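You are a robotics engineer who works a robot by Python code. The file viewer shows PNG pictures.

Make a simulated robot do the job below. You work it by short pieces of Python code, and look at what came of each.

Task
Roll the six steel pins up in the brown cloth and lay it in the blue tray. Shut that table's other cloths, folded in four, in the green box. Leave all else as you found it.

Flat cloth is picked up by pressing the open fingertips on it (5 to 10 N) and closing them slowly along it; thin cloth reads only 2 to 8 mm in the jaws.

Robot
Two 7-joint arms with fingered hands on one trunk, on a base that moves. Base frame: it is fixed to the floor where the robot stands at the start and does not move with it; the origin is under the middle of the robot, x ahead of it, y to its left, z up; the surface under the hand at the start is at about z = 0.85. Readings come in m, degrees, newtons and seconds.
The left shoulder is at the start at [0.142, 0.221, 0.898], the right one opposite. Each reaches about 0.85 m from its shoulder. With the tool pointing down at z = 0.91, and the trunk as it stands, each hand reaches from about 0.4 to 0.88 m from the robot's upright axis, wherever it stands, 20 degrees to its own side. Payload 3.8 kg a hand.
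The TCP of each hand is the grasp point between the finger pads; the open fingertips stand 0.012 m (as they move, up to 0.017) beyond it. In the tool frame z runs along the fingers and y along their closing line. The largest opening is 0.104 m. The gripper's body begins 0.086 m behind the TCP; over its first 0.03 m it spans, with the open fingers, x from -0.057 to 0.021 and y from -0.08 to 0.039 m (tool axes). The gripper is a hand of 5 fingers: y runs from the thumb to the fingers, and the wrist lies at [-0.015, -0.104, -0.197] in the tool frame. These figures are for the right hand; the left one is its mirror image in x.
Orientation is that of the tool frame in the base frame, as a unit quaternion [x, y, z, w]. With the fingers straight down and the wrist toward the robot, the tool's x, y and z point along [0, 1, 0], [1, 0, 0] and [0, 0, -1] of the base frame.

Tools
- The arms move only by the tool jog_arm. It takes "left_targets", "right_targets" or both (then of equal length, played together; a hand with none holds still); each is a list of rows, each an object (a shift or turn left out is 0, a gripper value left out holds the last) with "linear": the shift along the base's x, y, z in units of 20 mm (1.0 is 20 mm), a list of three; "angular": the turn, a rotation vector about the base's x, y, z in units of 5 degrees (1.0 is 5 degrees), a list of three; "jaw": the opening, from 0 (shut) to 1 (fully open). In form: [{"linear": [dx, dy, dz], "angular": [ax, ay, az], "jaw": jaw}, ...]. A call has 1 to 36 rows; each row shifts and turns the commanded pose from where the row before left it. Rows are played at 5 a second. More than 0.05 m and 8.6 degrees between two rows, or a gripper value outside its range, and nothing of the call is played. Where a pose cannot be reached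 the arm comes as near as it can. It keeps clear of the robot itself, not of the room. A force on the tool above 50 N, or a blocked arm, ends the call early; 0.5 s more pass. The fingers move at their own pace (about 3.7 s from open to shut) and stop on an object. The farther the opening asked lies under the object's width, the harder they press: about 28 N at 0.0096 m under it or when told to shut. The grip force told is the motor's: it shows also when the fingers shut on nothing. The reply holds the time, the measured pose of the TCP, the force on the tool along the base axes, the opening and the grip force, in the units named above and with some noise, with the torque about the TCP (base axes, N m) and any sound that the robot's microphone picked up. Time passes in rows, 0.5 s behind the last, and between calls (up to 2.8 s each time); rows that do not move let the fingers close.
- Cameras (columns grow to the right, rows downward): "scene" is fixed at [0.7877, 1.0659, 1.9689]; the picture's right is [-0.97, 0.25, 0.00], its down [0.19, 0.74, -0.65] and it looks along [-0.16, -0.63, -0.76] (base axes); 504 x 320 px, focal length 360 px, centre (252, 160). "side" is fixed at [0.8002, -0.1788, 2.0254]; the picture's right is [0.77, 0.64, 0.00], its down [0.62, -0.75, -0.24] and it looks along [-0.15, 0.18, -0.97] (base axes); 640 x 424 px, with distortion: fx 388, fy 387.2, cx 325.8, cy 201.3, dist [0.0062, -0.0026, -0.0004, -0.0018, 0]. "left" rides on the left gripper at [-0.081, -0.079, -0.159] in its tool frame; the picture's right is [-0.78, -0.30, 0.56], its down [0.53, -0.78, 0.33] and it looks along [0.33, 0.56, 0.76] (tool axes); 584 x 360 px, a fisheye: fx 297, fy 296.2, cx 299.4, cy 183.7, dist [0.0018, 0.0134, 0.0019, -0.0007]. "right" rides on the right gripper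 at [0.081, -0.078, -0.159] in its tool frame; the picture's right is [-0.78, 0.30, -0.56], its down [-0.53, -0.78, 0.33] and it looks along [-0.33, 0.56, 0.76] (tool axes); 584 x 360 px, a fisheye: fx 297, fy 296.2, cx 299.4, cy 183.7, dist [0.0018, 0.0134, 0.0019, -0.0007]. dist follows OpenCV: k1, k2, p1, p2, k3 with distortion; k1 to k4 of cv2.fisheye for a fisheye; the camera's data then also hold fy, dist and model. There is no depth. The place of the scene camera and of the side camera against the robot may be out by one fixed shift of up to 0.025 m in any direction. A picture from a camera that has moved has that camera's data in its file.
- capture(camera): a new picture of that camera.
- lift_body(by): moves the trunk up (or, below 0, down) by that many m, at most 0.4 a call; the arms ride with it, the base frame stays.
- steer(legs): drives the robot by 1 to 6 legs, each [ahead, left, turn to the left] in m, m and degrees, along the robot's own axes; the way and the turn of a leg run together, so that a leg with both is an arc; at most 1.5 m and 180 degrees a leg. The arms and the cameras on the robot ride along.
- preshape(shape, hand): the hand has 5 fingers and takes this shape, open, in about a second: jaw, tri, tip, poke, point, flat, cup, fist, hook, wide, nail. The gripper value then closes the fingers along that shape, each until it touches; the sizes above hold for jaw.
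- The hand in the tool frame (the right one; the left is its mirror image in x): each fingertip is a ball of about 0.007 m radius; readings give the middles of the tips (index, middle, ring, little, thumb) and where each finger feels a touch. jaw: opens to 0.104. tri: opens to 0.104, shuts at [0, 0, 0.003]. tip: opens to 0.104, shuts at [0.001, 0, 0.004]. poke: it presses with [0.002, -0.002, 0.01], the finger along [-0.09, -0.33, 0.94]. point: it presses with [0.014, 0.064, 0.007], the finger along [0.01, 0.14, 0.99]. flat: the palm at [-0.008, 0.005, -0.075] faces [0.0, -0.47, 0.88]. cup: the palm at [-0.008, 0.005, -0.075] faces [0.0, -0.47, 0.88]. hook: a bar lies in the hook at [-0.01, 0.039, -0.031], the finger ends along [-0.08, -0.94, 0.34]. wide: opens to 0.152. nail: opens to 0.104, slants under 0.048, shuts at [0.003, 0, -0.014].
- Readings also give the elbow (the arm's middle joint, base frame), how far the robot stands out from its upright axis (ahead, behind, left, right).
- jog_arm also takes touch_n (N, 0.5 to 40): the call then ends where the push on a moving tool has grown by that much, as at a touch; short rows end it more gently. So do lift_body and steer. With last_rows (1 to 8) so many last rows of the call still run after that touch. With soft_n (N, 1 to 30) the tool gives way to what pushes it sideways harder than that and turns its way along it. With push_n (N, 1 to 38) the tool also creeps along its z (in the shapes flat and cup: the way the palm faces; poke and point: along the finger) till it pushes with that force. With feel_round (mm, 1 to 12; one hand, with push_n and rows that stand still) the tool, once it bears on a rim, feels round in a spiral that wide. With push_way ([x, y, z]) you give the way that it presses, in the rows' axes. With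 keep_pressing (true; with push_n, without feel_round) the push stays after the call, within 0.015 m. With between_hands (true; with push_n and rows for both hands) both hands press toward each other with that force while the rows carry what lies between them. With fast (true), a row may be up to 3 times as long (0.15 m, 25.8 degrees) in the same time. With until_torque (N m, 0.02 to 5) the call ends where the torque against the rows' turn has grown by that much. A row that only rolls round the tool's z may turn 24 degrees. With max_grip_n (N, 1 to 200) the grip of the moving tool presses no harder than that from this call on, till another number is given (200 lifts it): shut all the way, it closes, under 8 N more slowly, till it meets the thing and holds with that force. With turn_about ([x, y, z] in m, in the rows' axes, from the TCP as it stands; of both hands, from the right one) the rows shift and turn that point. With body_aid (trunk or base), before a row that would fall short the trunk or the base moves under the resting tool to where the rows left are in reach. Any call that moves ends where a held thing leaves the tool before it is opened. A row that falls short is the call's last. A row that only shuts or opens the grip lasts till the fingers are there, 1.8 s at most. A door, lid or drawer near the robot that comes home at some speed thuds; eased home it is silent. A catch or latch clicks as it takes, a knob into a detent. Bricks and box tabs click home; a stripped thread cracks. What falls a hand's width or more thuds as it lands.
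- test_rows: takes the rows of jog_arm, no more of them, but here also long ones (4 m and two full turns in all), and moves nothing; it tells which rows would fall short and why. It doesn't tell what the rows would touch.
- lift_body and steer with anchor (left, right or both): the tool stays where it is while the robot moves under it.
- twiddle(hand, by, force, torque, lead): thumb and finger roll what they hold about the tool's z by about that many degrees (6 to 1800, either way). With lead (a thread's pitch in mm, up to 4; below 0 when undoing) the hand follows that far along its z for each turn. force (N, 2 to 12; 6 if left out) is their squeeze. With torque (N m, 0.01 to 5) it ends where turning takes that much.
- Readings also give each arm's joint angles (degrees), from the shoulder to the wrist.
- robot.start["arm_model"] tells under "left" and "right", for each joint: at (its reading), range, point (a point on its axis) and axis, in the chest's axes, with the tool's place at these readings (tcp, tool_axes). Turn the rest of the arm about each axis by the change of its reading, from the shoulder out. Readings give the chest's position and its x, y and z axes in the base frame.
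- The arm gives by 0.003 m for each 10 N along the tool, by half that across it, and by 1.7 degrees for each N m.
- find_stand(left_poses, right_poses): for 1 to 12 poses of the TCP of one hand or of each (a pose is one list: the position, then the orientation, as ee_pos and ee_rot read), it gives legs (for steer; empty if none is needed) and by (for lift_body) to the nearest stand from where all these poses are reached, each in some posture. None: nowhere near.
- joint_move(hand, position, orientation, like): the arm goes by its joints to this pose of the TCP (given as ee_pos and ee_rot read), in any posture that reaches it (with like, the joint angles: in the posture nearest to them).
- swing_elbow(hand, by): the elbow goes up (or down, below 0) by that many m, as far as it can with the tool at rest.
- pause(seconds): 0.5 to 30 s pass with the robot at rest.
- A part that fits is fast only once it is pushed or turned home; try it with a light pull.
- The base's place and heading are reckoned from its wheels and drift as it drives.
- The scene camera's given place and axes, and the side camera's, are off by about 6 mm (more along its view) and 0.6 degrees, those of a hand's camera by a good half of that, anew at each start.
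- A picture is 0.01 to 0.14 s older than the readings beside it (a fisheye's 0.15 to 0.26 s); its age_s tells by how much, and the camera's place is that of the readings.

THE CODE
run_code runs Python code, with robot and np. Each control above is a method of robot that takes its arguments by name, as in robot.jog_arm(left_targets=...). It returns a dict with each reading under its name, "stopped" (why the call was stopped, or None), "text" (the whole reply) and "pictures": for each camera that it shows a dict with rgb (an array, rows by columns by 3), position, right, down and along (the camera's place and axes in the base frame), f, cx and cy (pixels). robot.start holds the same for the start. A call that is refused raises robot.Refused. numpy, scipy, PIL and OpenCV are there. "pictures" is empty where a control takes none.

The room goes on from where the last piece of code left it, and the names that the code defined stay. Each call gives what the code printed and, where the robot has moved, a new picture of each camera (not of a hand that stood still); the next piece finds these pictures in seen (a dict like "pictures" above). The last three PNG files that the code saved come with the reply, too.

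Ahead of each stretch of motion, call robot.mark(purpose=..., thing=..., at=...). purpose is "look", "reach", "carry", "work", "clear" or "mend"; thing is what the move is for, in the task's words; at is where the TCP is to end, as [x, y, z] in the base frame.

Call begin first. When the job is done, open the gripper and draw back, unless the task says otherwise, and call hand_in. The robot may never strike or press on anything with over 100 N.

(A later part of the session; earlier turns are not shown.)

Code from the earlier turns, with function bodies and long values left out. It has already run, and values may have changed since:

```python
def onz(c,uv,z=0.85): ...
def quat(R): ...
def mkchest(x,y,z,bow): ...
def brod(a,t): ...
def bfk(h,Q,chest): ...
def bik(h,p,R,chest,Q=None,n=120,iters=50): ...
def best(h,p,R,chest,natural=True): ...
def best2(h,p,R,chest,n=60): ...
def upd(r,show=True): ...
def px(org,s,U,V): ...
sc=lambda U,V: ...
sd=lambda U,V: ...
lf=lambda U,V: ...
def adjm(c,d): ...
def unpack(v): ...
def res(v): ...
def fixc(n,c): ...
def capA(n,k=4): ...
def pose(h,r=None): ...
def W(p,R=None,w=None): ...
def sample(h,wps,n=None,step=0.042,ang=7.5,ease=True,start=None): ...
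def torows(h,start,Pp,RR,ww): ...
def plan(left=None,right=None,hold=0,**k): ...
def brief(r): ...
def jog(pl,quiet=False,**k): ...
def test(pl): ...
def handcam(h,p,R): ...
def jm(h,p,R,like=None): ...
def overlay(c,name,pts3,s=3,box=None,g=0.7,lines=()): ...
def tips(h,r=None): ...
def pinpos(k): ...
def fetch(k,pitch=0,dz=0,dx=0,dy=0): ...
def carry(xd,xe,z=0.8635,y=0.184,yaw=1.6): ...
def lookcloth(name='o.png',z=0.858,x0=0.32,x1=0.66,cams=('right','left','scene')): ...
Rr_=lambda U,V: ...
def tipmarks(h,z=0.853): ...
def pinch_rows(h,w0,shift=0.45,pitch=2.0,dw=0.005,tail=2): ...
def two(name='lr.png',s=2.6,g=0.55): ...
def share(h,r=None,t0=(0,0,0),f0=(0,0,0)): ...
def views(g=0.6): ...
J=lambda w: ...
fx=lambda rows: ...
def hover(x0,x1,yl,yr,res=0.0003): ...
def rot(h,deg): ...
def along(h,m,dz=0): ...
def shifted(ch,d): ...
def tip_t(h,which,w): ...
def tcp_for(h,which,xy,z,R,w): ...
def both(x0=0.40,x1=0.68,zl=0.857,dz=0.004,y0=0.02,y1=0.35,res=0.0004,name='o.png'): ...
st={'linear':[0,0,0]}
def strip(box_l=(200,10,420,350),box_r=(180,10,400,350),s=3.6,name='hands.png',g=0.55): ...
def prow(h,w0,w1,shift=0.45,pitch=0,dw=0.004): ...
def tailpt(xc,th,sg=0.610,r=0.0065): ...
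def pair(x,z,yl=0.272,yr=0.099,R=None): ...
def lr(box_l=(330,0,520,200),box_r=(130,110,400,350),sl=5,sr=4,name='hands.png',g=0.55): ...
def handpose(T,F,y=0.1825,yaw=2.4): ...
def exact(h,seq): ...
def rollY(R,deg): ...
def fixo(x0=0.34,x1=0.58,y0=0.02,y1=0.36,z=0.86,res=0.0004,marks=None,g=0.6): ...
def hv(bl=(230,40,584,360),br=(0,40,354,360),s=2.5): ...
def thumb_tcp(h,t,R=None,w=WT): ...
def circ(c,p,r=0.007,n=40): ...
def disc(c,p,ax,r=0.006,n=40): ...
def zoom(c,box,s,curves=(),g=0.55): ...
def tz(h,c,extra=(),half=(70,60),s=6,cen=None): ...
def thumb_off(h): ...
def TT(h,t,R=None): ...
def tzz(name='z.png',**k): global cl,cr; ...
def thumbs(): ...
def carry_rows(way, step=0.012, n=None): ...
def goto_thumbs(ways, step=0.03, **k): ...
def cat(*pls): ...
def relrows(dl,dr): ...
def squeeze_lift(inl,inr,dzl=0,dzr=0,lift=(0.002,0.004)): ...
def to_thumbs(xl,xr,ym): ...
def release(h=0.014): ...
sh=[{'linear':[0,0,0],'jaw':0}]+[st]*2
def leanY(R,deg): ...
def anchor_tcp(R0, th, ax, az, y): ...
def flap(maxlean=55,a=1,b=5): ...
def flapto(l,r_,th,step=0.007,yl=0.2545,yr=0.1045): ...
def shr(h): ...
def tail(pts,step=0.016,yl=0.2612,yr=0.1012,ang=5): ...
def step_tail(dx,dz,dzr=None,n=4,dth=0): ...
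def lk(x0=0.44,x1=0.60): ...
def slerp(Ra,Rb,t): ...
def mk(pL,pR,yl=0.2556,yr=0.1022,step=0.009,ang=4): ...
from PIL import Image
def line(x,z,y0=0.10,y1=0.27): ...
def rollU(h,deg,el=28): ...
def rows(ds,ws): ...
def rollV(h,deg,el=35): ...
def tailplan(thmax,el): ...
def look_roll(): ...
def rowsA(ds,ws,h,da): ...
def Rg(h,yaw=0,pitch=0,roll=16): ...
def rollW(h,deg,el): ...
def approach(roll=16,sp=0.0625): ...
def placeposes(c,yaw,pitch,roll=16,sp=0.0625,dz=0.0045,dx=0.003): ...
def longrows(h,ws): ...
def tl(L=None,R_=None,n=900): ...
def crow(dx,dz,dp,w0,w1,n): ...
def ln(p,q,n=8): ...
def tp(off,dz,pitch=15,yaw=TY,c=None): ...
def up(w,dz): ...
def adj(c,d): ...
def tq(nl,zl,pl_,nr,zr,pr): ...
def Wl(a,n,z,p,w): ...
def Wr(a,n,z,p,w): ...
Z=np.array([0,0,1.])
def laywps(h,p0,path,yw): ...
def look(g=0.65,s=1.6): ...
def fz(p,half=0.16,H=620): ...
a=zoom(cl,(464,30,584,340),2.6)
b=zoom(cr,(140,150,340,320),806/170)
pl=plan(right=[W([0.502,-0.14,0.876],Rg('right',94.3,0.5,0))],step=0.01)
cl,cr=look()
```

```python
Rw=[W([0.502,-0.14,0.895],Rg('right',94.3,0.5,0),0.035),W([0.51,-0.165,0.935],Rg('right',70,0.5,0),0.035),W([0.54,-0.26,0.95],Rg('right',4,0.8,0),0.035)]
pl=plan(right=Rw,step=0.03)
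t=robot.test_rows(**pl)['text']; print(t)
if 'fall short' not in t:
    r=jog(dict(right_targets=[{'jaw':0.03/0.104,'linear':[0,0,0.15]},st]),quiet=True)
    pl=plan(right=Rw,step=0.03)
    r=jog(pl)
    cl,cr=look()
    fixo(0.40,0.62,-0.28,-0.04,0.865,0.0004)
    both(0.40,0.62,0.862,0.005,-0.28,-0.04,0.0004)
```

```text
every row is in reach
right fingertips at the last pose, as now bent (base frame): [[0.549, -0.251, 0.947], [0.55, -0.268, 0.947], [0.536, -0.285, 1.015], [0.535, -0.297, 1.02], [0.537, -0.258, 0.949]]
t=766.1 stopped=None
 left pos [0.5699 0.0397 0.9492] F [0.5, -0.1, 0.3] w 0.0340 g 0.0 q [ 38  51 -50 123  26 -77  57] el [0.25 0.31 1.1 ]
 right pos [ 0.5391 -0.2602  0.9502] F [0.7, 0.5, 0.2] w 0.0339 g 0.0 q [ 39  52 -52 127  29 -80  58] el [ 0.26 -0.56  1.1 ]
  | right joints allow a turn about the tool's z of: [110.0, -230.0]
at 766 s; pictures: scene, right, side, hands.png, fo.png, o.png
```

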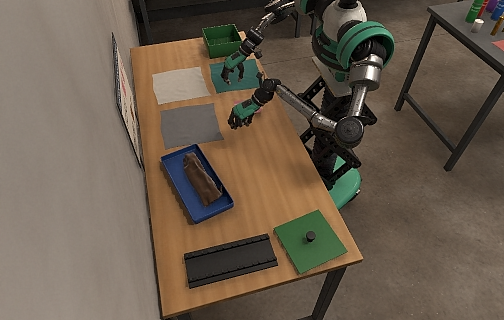

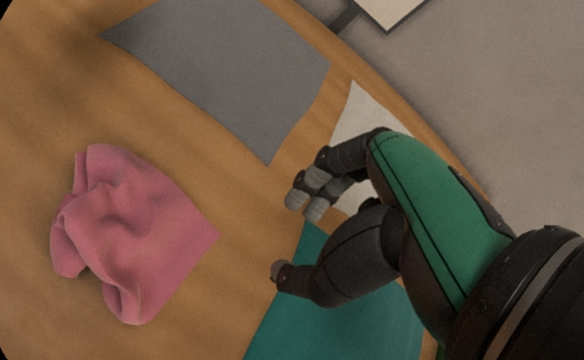

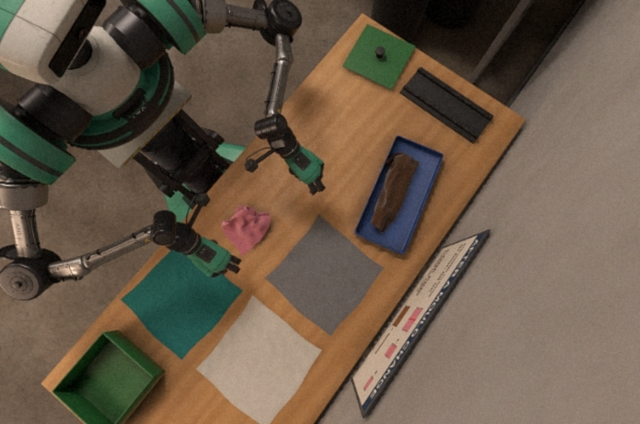

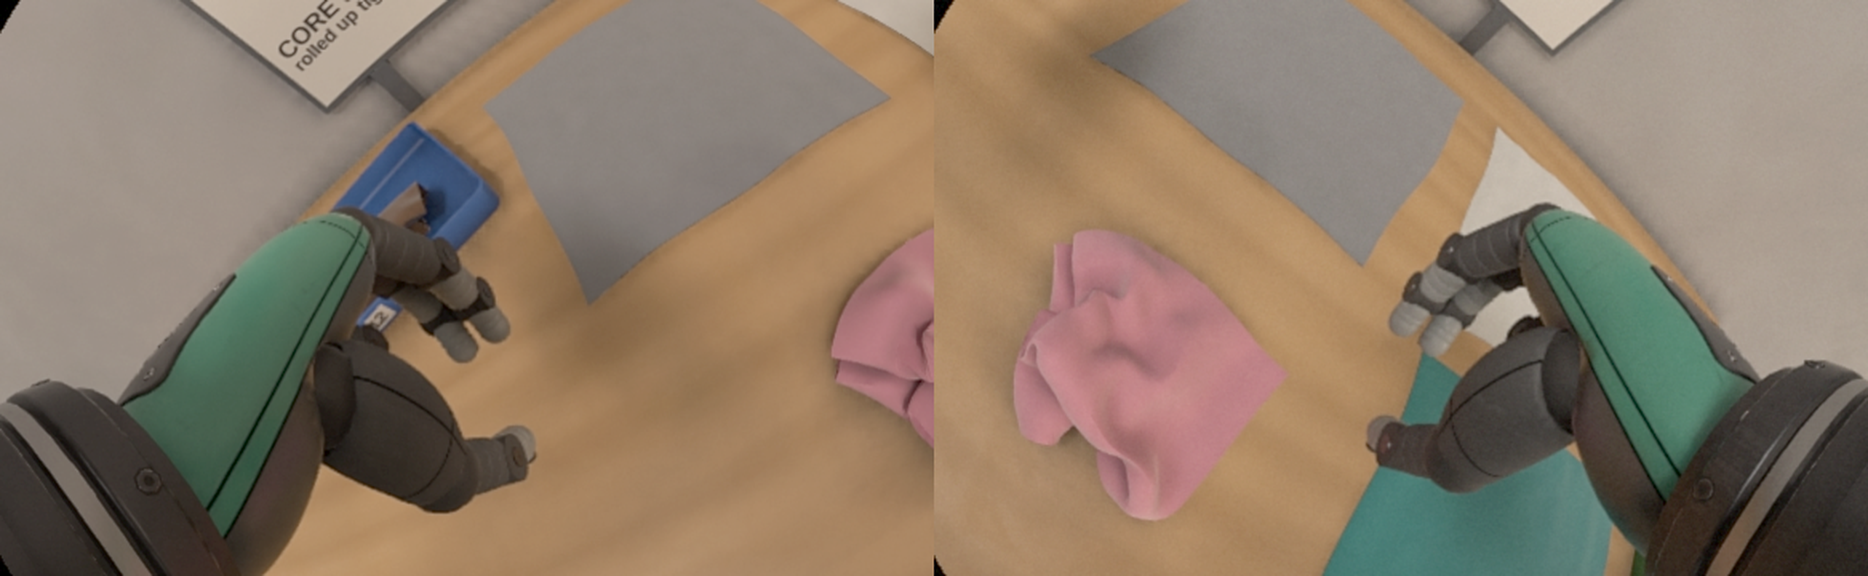

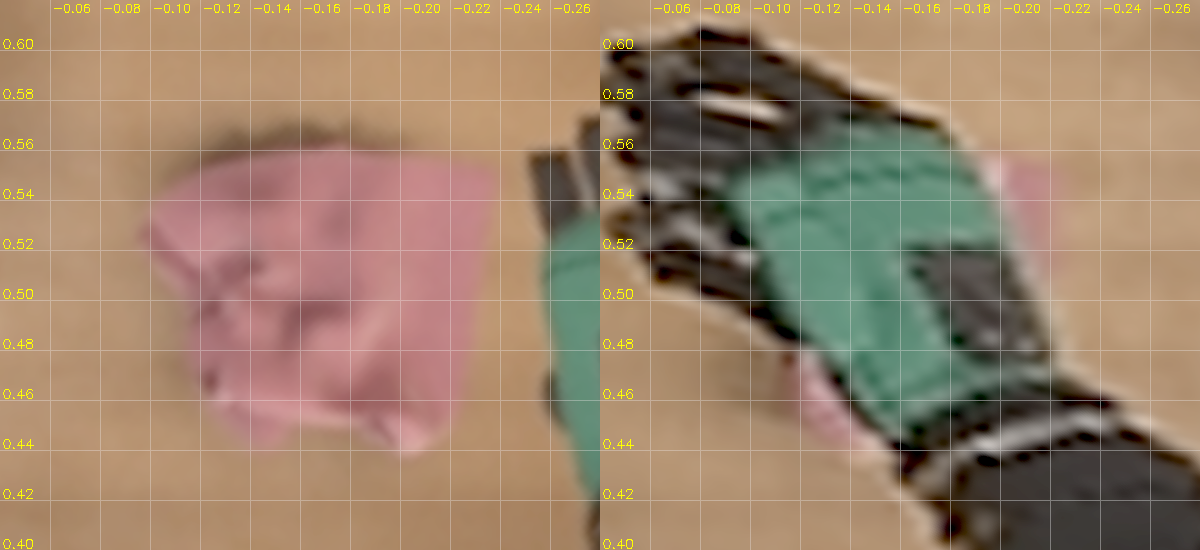

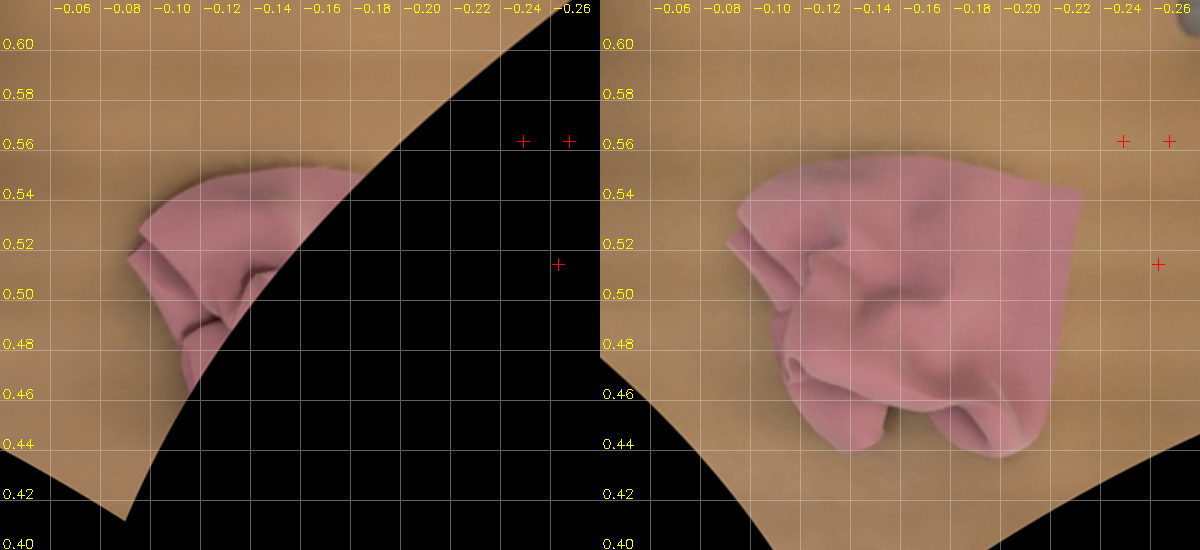

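```python
pl=plan(right=[W([0.522,-0.212,0.895],Rg('right',-8,0.8,0),0.035),W([0.521,-0.2087,0.872],Rg('right',-10,0.8,0),0.035)])
robot.mark(purpose='mend',thing='pink cloth',at=[0.521,-0.209,0.866])
r=jog(pl)
r=jog(dict(right_targets=[st]*3),push_n=9)
cl,cr=look()
```

```text
t=767.3 stopped=None
 left pos [0.5701 0.0399 0.9491] F [0.3, 0.1, 0.1] w 0.0340 g 0.0 q [ 38  51 -50 123  26 -77  57] el [0.25 0.31 1.1 ]
 right pos [ 0.5216 -0.2081  0.8726] F [0.5, 0.9, 0.3] w 0.0340 g 0.0 q [ 35  37 -63 119   8 -89  75] el [ 0.27 -0.5   1.04]
  | right joints allow a turn about the tool's z of: [40.0, -240.0]
t=768.3 stopped=None
 left pos [0.5694 0.0401 0.9497] F [0.0, -0.1, 0.3] w 0.0340 g 0.1 q [ 38  51 -50 123  26 -77  57] el [0.25 0.31 1.1 ]
 right pos [ 0.5216 -0.2079  0.8651] F [0.0, -0.5, 9.0] w 0.0351 g 0.1 q [ 34  37 -63 118   8 -88  75] el [ 0.27 -0.5   1.04]
  | left_mean force: [0.19, 0.03, 0.23]
  | right_mean force: [0.37, 0.2, 2.73]
  | right joints allow a turn about the tool's z of: [40.0, -240.0]
at 768 s; pictures: scene, right, side, hands.png
```

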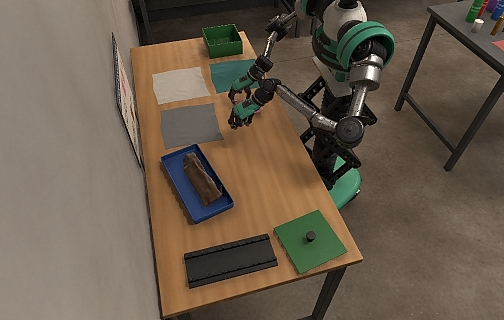

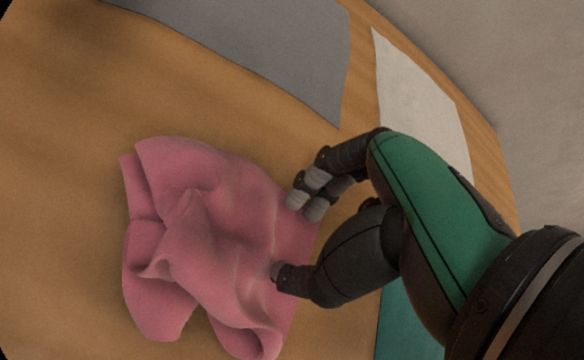

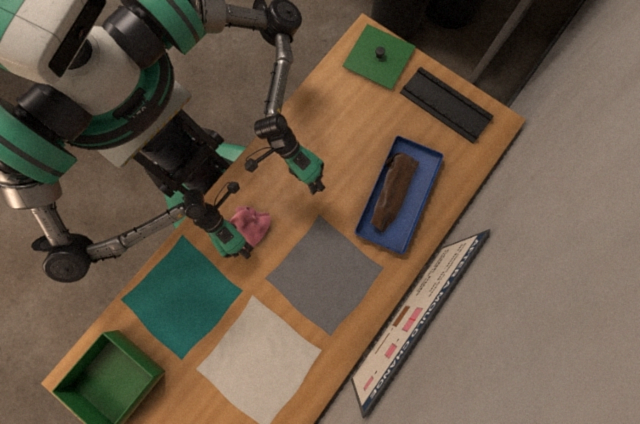

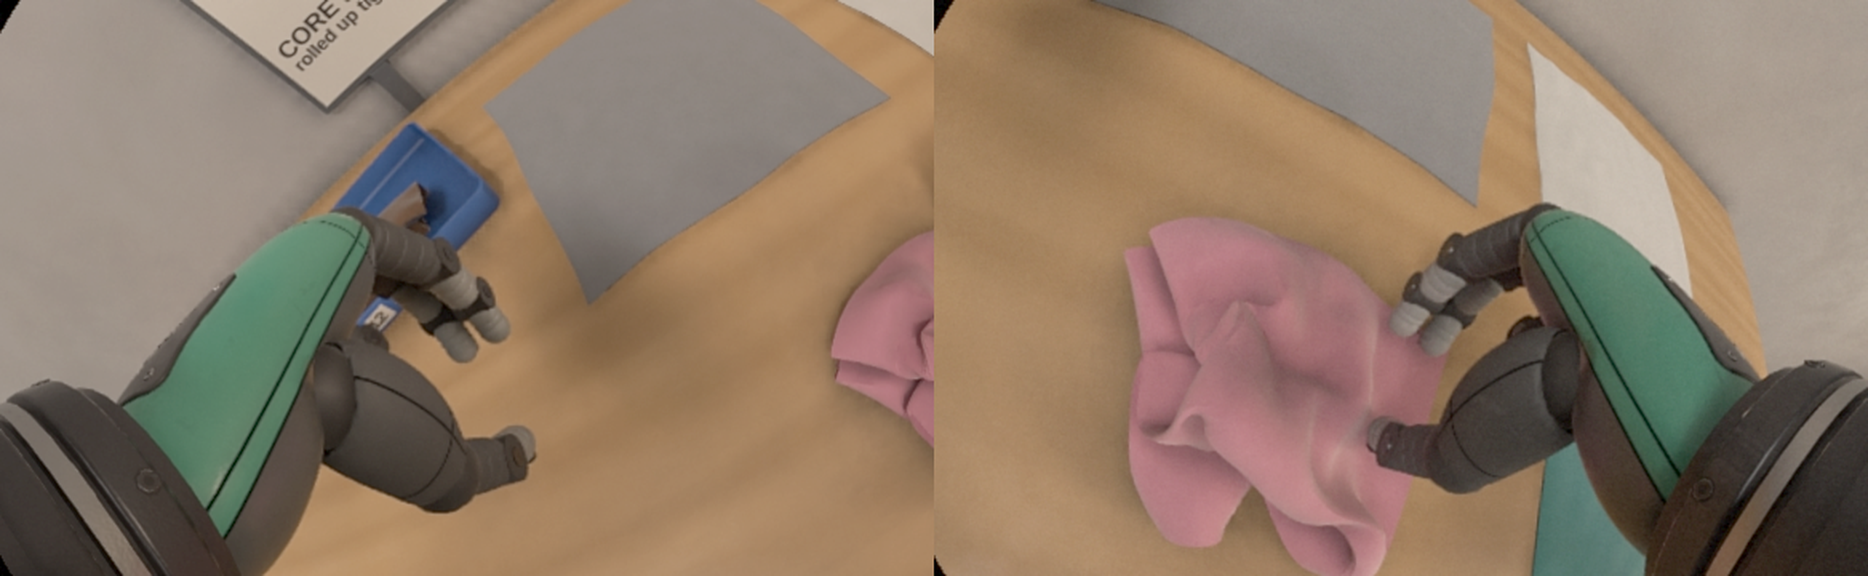

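```python
r=jog(dict(right_targets=prow('right',0.035,0.016,shift=0,pitch=-0.7)),push_n=9)
r=jog(dict(right_targets=sh),push_n=5,max_grip_n=15)
cr0=capA('right',2)
pR,_=pose('right')
if r['right_width']>0.005:
    pl=plan(right=[W(pR+Z*0.012,Rg('right',-10,0.5,0)),W(pR+np.array([0.01,-0.015,0.06]),Rg('right',-8,0.5,0)),W(pR+np.array([0.02,-0.04,0.10]),Rg('right',-4,0.5,0))],step=0.015)
    r=jog(pl)
cl,cr=look()
fz([0.5,-0.16,0.88])
Image.fromarray(zoom(cr0,(100,100,400,360),3)).save('a.png')
```

```text
t=770.4 stopped=None
 left pos [0.5693 0.0402 0.9497] F [0.3, 0.1, 0.3] w 0.0340 g 0.1 q [ 38  51 -50 123  26 -77  57] el [0.25 0.31 1.1 ]
 right pos [ 0.5222 -0.2077  0.8646] F [-0.2, -0.3, 13.0] w 0.0145 g 0.0 q [ 34  37 -63 118   8 -88  75] el [ 0.27 -0.5   1.04]
  | left_mean force: [0.22, 0.11, 0.28]
  | right_mean force: [1.15, -0.51, 8.59]
  | right joints allow a turn about the tool's z of: [40.0, -240.0]
t=772.6 stopped=None
 left pos [0.5696 0.0399 0.9496] F [0.3, 0.1, 0.2] w 0.0340 g 0.0 q [ 38  51 -50 123  26 -77  57] el [0.25 0.31 1.1 ]
 right pos [ 0.5216 -0.2085  0.8649] F [-0.4, -0.5, 5.5] w 0.0000 g 14.5 q [ 34  37 -62 118   8 -88  74] el [ 0.27 -0.5   1.04]
  | left_mean force: [0.28, 0.15, 0.24]
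  | right_mean force: [0.24, 0.36, 3.76]
  | right joints allow a turn about the tool's z of: [40.0, -240.0]
at 773 s; pictures: scene, right, side, hands.png, fz.png, a.png
```

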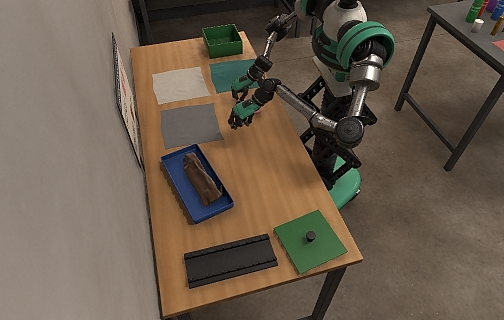

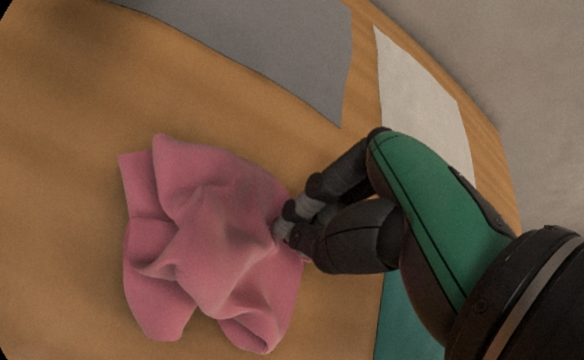

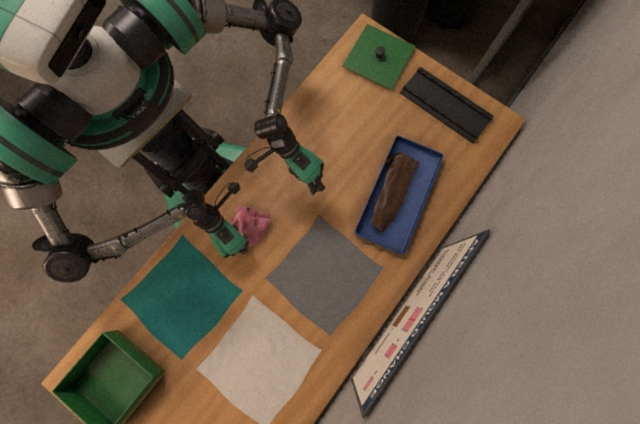

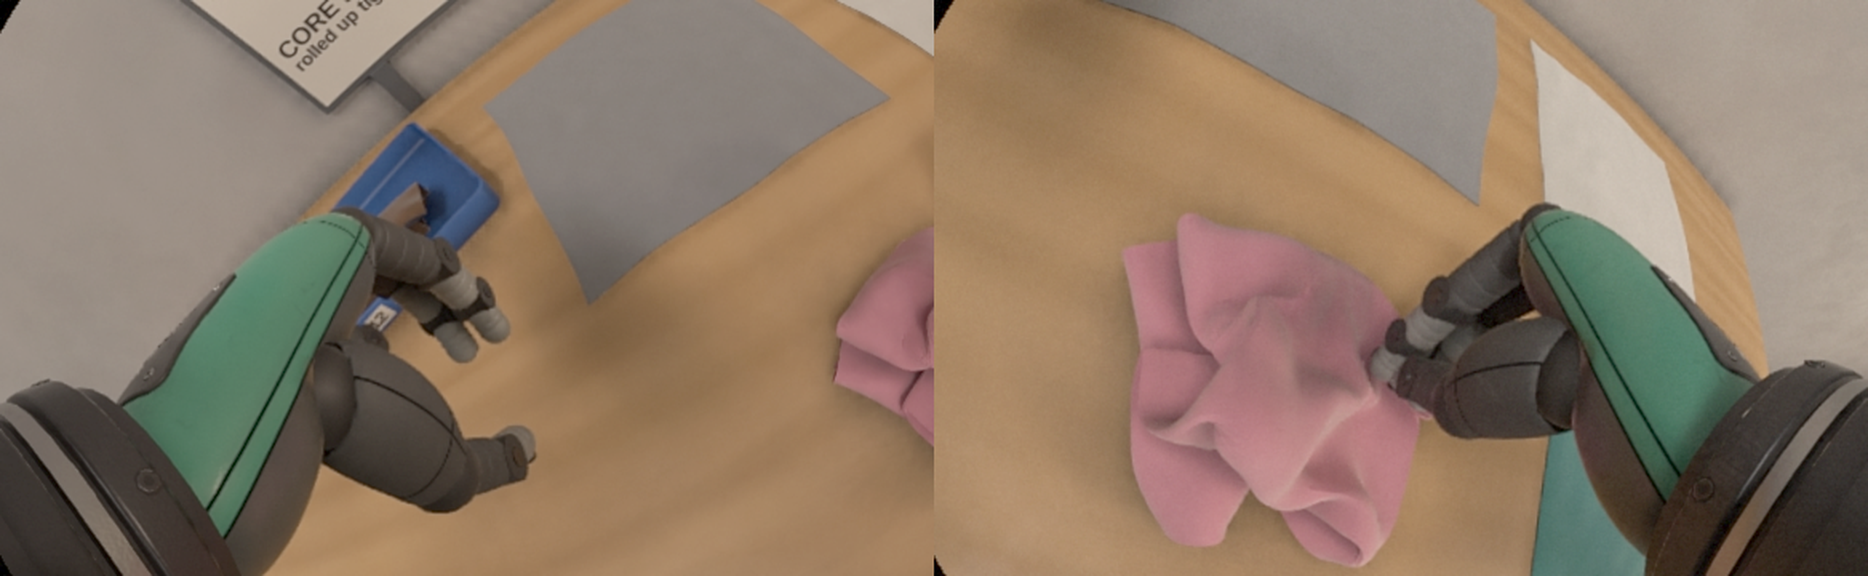

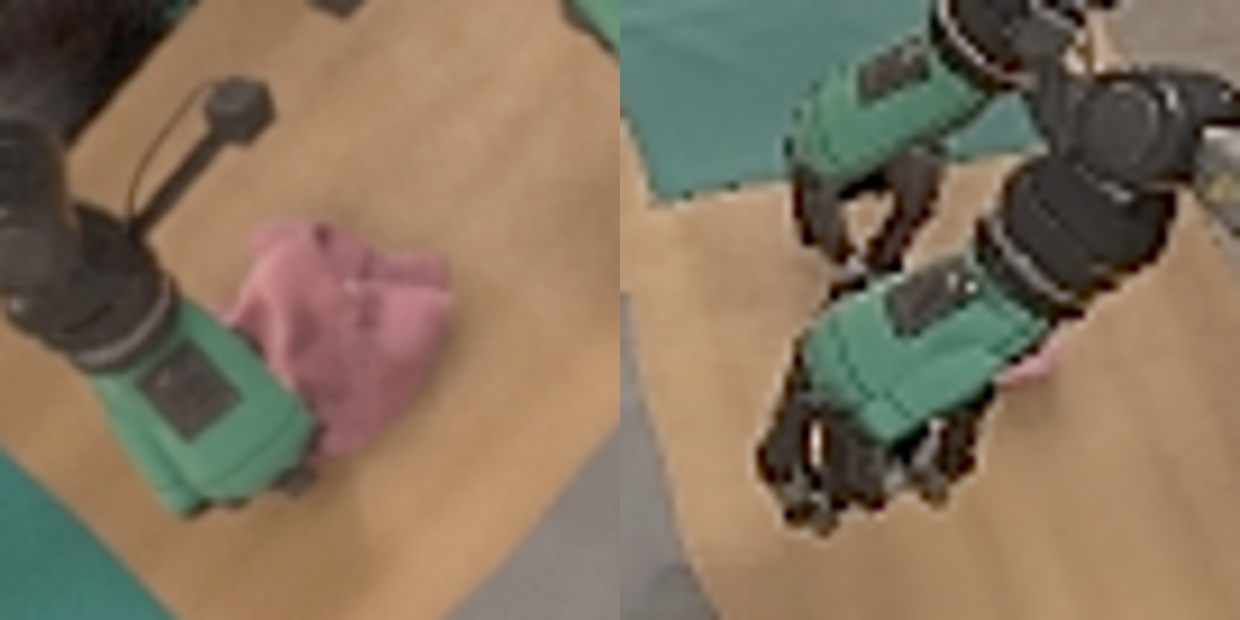

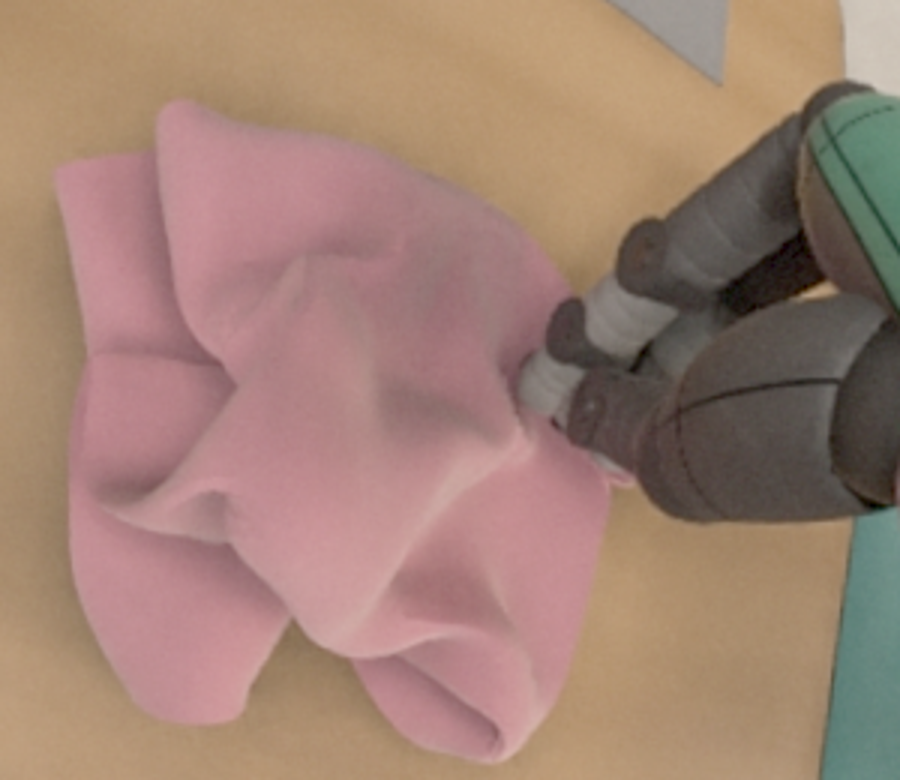

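```python
pl=plan(right=[W(pR+Z*0.018,Rg('right',-10,0.8,0)),W(pR+Z*0.026,Rg('right',-10,0.8,0),0.04)],step=0.015,hold=4)
r=jog(pl)
cl,cr=look()
Image.fromarray(zoom(cr,(100,100,400,360),3)).save('a.png')
both(0.42,0.60,0.854,0.005,-0.27,-0.07,0.0003)
```

```text
t=774.3 stopped=None
 left pos [0.5701 0.04   0.9494] F [0.3, 0.1, 0.3] w 0.0340 g 0.0 q [ 38  51 -50 123  26 -77  57] el [0.25 0.31 1.1 ]
 right pos [ 0.522  -0.2087  0.8887] F [0.4, 0.4, 0.2] w 0.0406 g 0.1 q [ 35  37 -61 120  10 -91  73] el [ 0.27 -0.5   1.04]
  | left_mean force: [0.29, 0.09, 0.24]
  | right_mean force: [0.45, 0.44, 0.15]
  | right joints allow a turn about the tool's z of: [30.0, -250.0]
at 774 s; pictures: scene, right, side, hands.png, a.png, o.png
```

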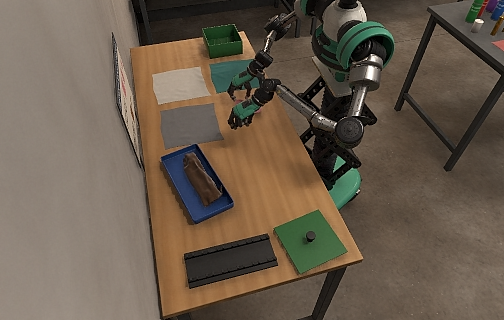

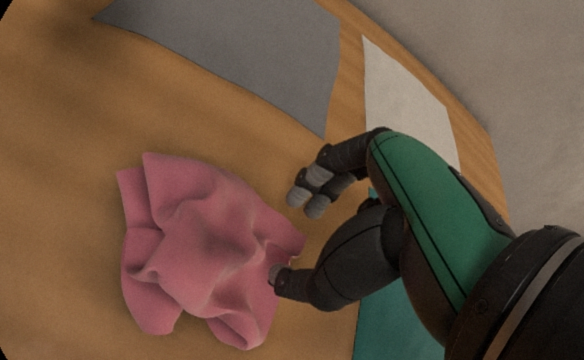

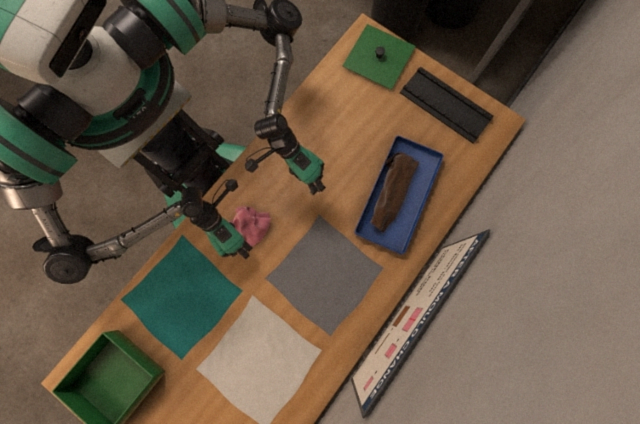

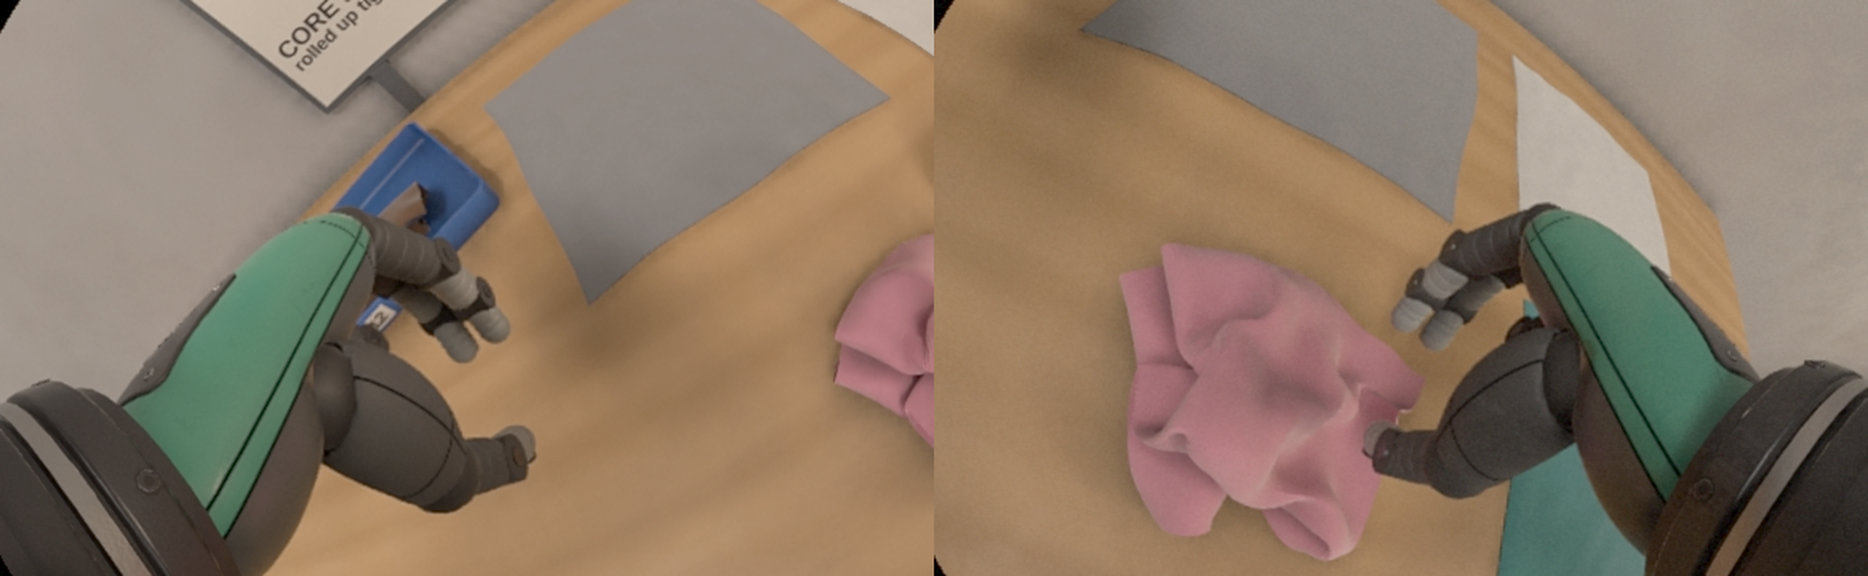

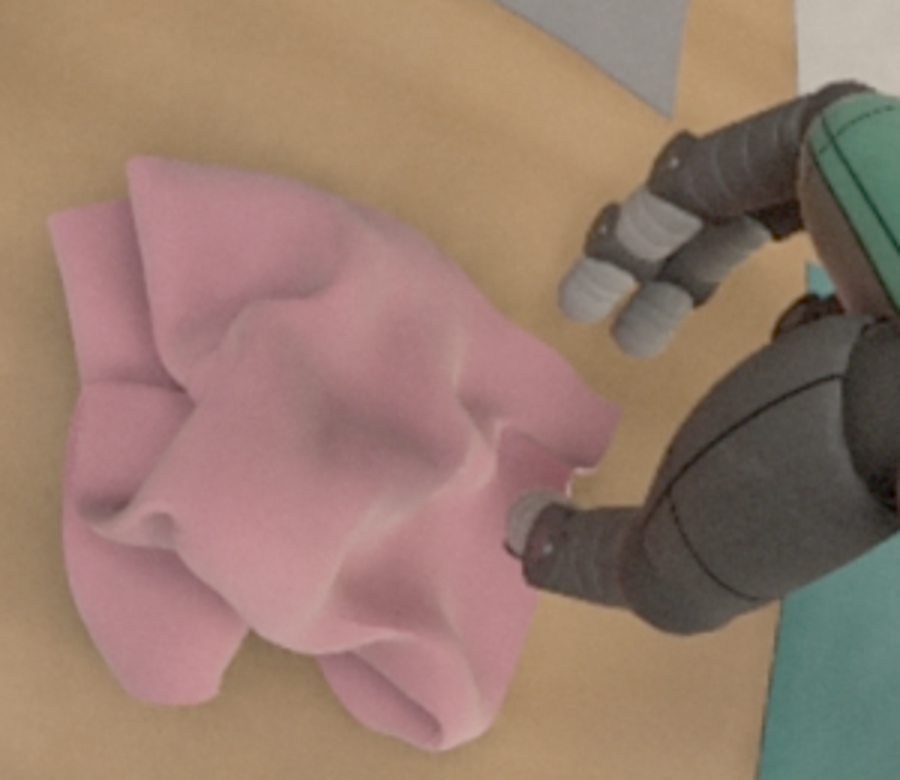

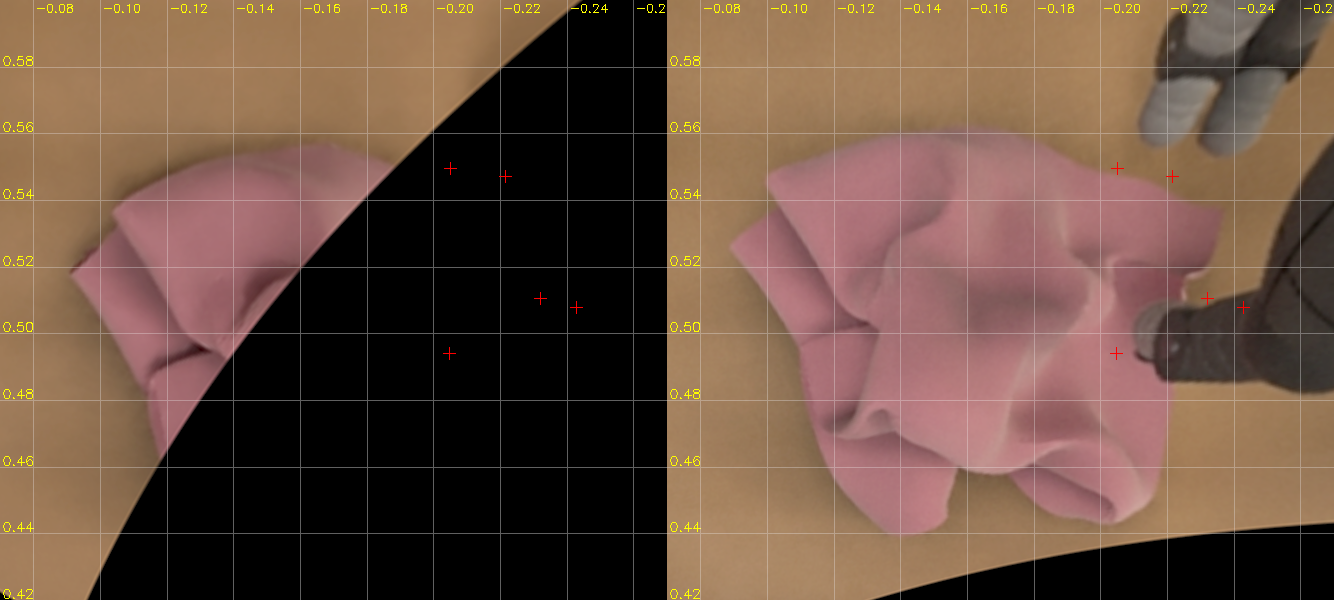

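```python
pl=plan(right=[W([0.5095,-0.2115,0.882],Rg('right',-10,1.2,0),0.038),W([0.5095,-0.2115,0.868],Rg('right',-10,1.2,0),0.038)])
r=jog(pl,quiet=True)
r=jog(dict(right_targets=[st]*3),push_n=9)
r=jog(dict(right_targets=prow('right',0.038,0.018,shift=0,pitch=-0.5)),push_n=9)
cl,cr=look()
Image.fromarray(zoom(cr,(100,100,400,360),3)).save('a.png')
```

```text
t=776.2 stopped=None
 left pos [0.5691 0.0399 0.9497] F [0.3, 0.0, 0.8] w 0.0340 g 0.0 q [ 38  51 -50 123  26 -77  57] el [0.25 0.31 1.1 ]
 right pos [ 0.5088 -0.211   0.865 ] F [-0.3, 0.0, 10.5] w 0.0389 g 0.0 q [ 32  38 -62 120   6 -88  76] el [ 0.26 -0.5   1.04]
  | left_mean force: [0.41, -0.01, 0.38]
  | right_mean force: [0.16, 0.26, 5.08]
  | right joints allow a turn about the tool's z of: [40.0, -250.0]
t=778.9 stopped=None
 left pos [0.5698 0.0402 0.9494] F [0.3, -0.1, 0.4] w 0.0340 g 0.0 q [ 38  51 -50 123  26 -77  57] el [0.25 0.31 1.1 ]
 right pos [ 0.5103 -0.2112  0.8634] F [1.9, 0.5, 6.0] w 0.0163 g 3.7 q [ 32  38 -62 120   6 -88  76] el [ 0.26 -0.5   1.04]
  | left_mean force: [0.33, 0.01, 0.55]
  | right_mean force: [1.35, 0.15, 7.98]
  | right joints allow a turn about the tool's z of: [40.0, -250.0]
at 779 s; pictures: scene, right, side, hands.png, a.png
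```

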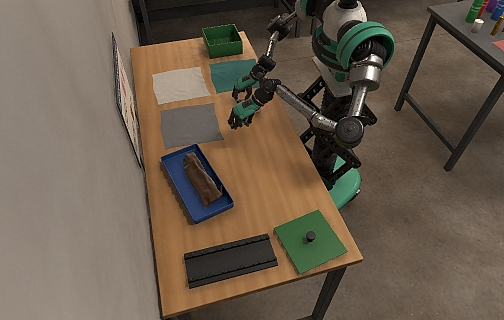

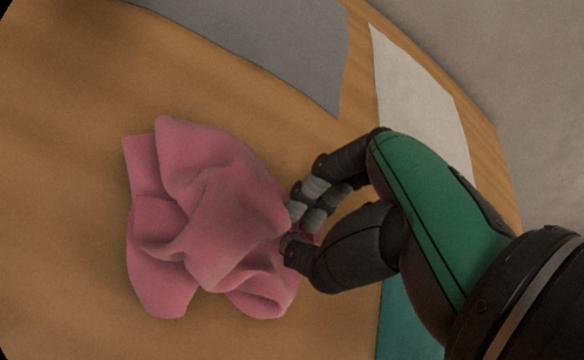

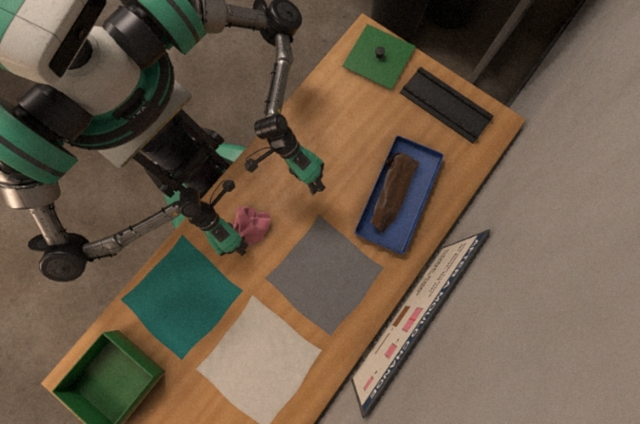

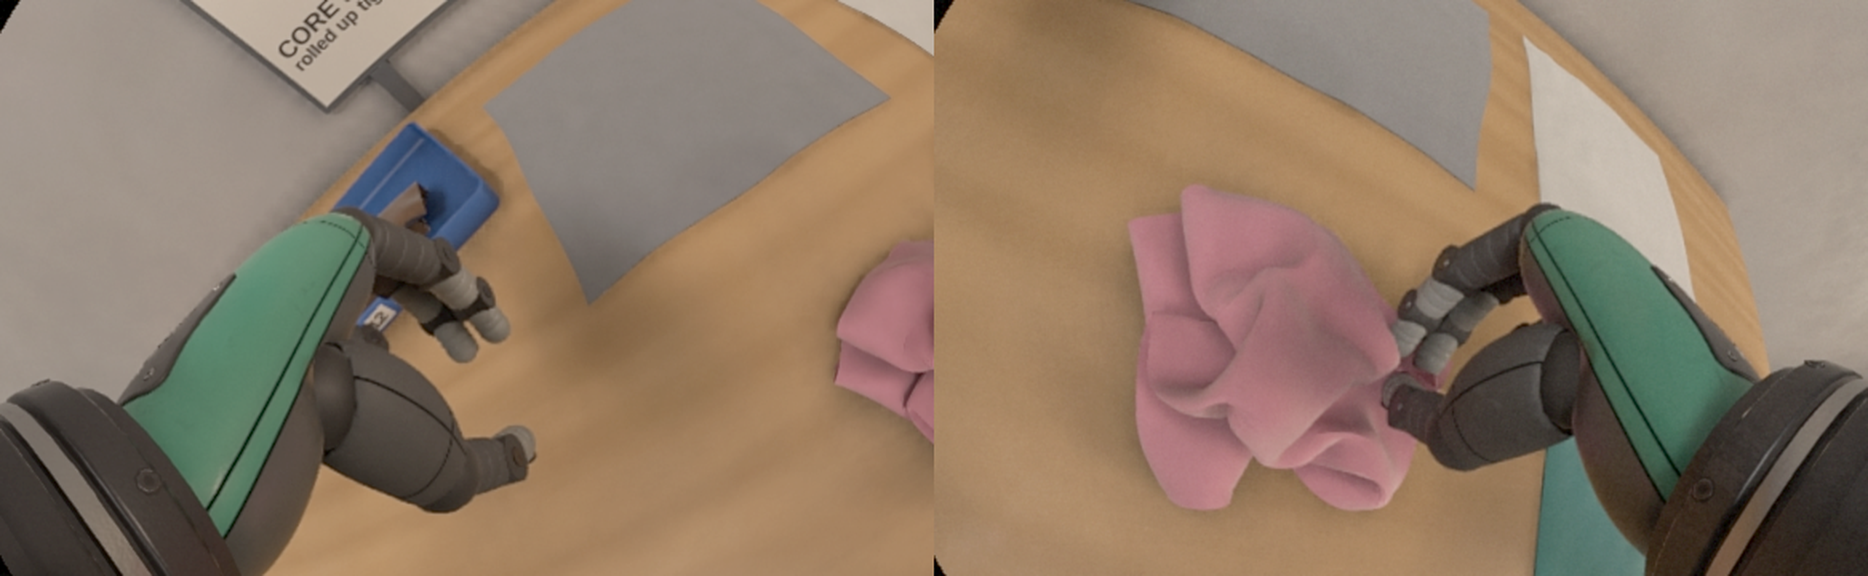

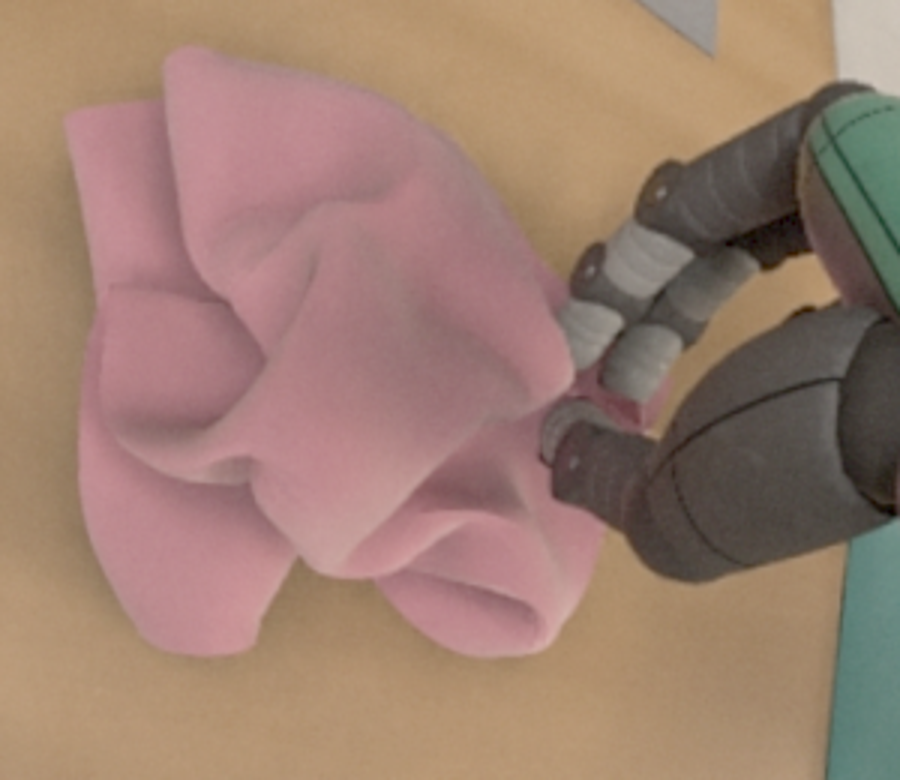

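```python
r=jog(dict(right_targets=sh),push_n=5,max_grip_n=15)
pR,_=pose('right')
if r['right_width']>0.005:
    pl=plan(right=[W(pR+Z*0.012,Rg('right',-10,0.5,0)),W(pR+np.array([0.012,-0.015,0.06]),Rg('right',-8,0.5,0)),W(pR+np.array([0.03,-0.04,0.10]),Rg('right',-4,0.5,0))],step=0.015)
    r=jog(pl)
cl,cr=look()
fz([0.5,-0.16,0.88])
```

```text
t=780.5 stopped=None
 left pos [0.5698 0.0401 0.9493] F [0.1, -0.3, 0.4] w 0.0340 g 0.1 q [ 38  51 -50 123  26 -77  57] el [0.25 0.31 1.1 ]
 right pos [ 0.5098 -0.2114  0.8642] F [1.0, 0.8, 5.9] w 0.0076 g 15.1 q [ 32  38 -62 121   6 -88  76] el [ 0.26 -0.5   1.04]
  | left_mean force: [0.31, -0.19, 0.4]
  | right_mean force: [1.07, 0.24, 5.27]
  | right joints allow a turn about the tool's z of: [40.0, -250.0]
t=782.9 stopped=None
 left pos [0.5701 0.0401 0.9491] F [0.4, 0.0, 0.3] w 0.0340 g 0.1 q [ 38  51 -50 123  26 -77  57] el [0.25 0.31 1.09]
 right pos [ 0.5392 -0.2515  0.9613] F [-0.1, 0.5, 0.3] w 0.0072 g 14.9 q [ 39  45 -51 126  25 -91  63] el [ 0.27 -0.53  1.08]
  | right joints allow a turn about the tool's z of: [30.0, -230.0]
at 783 s; pictures: scene, right, side, hands.png, fz.png
```

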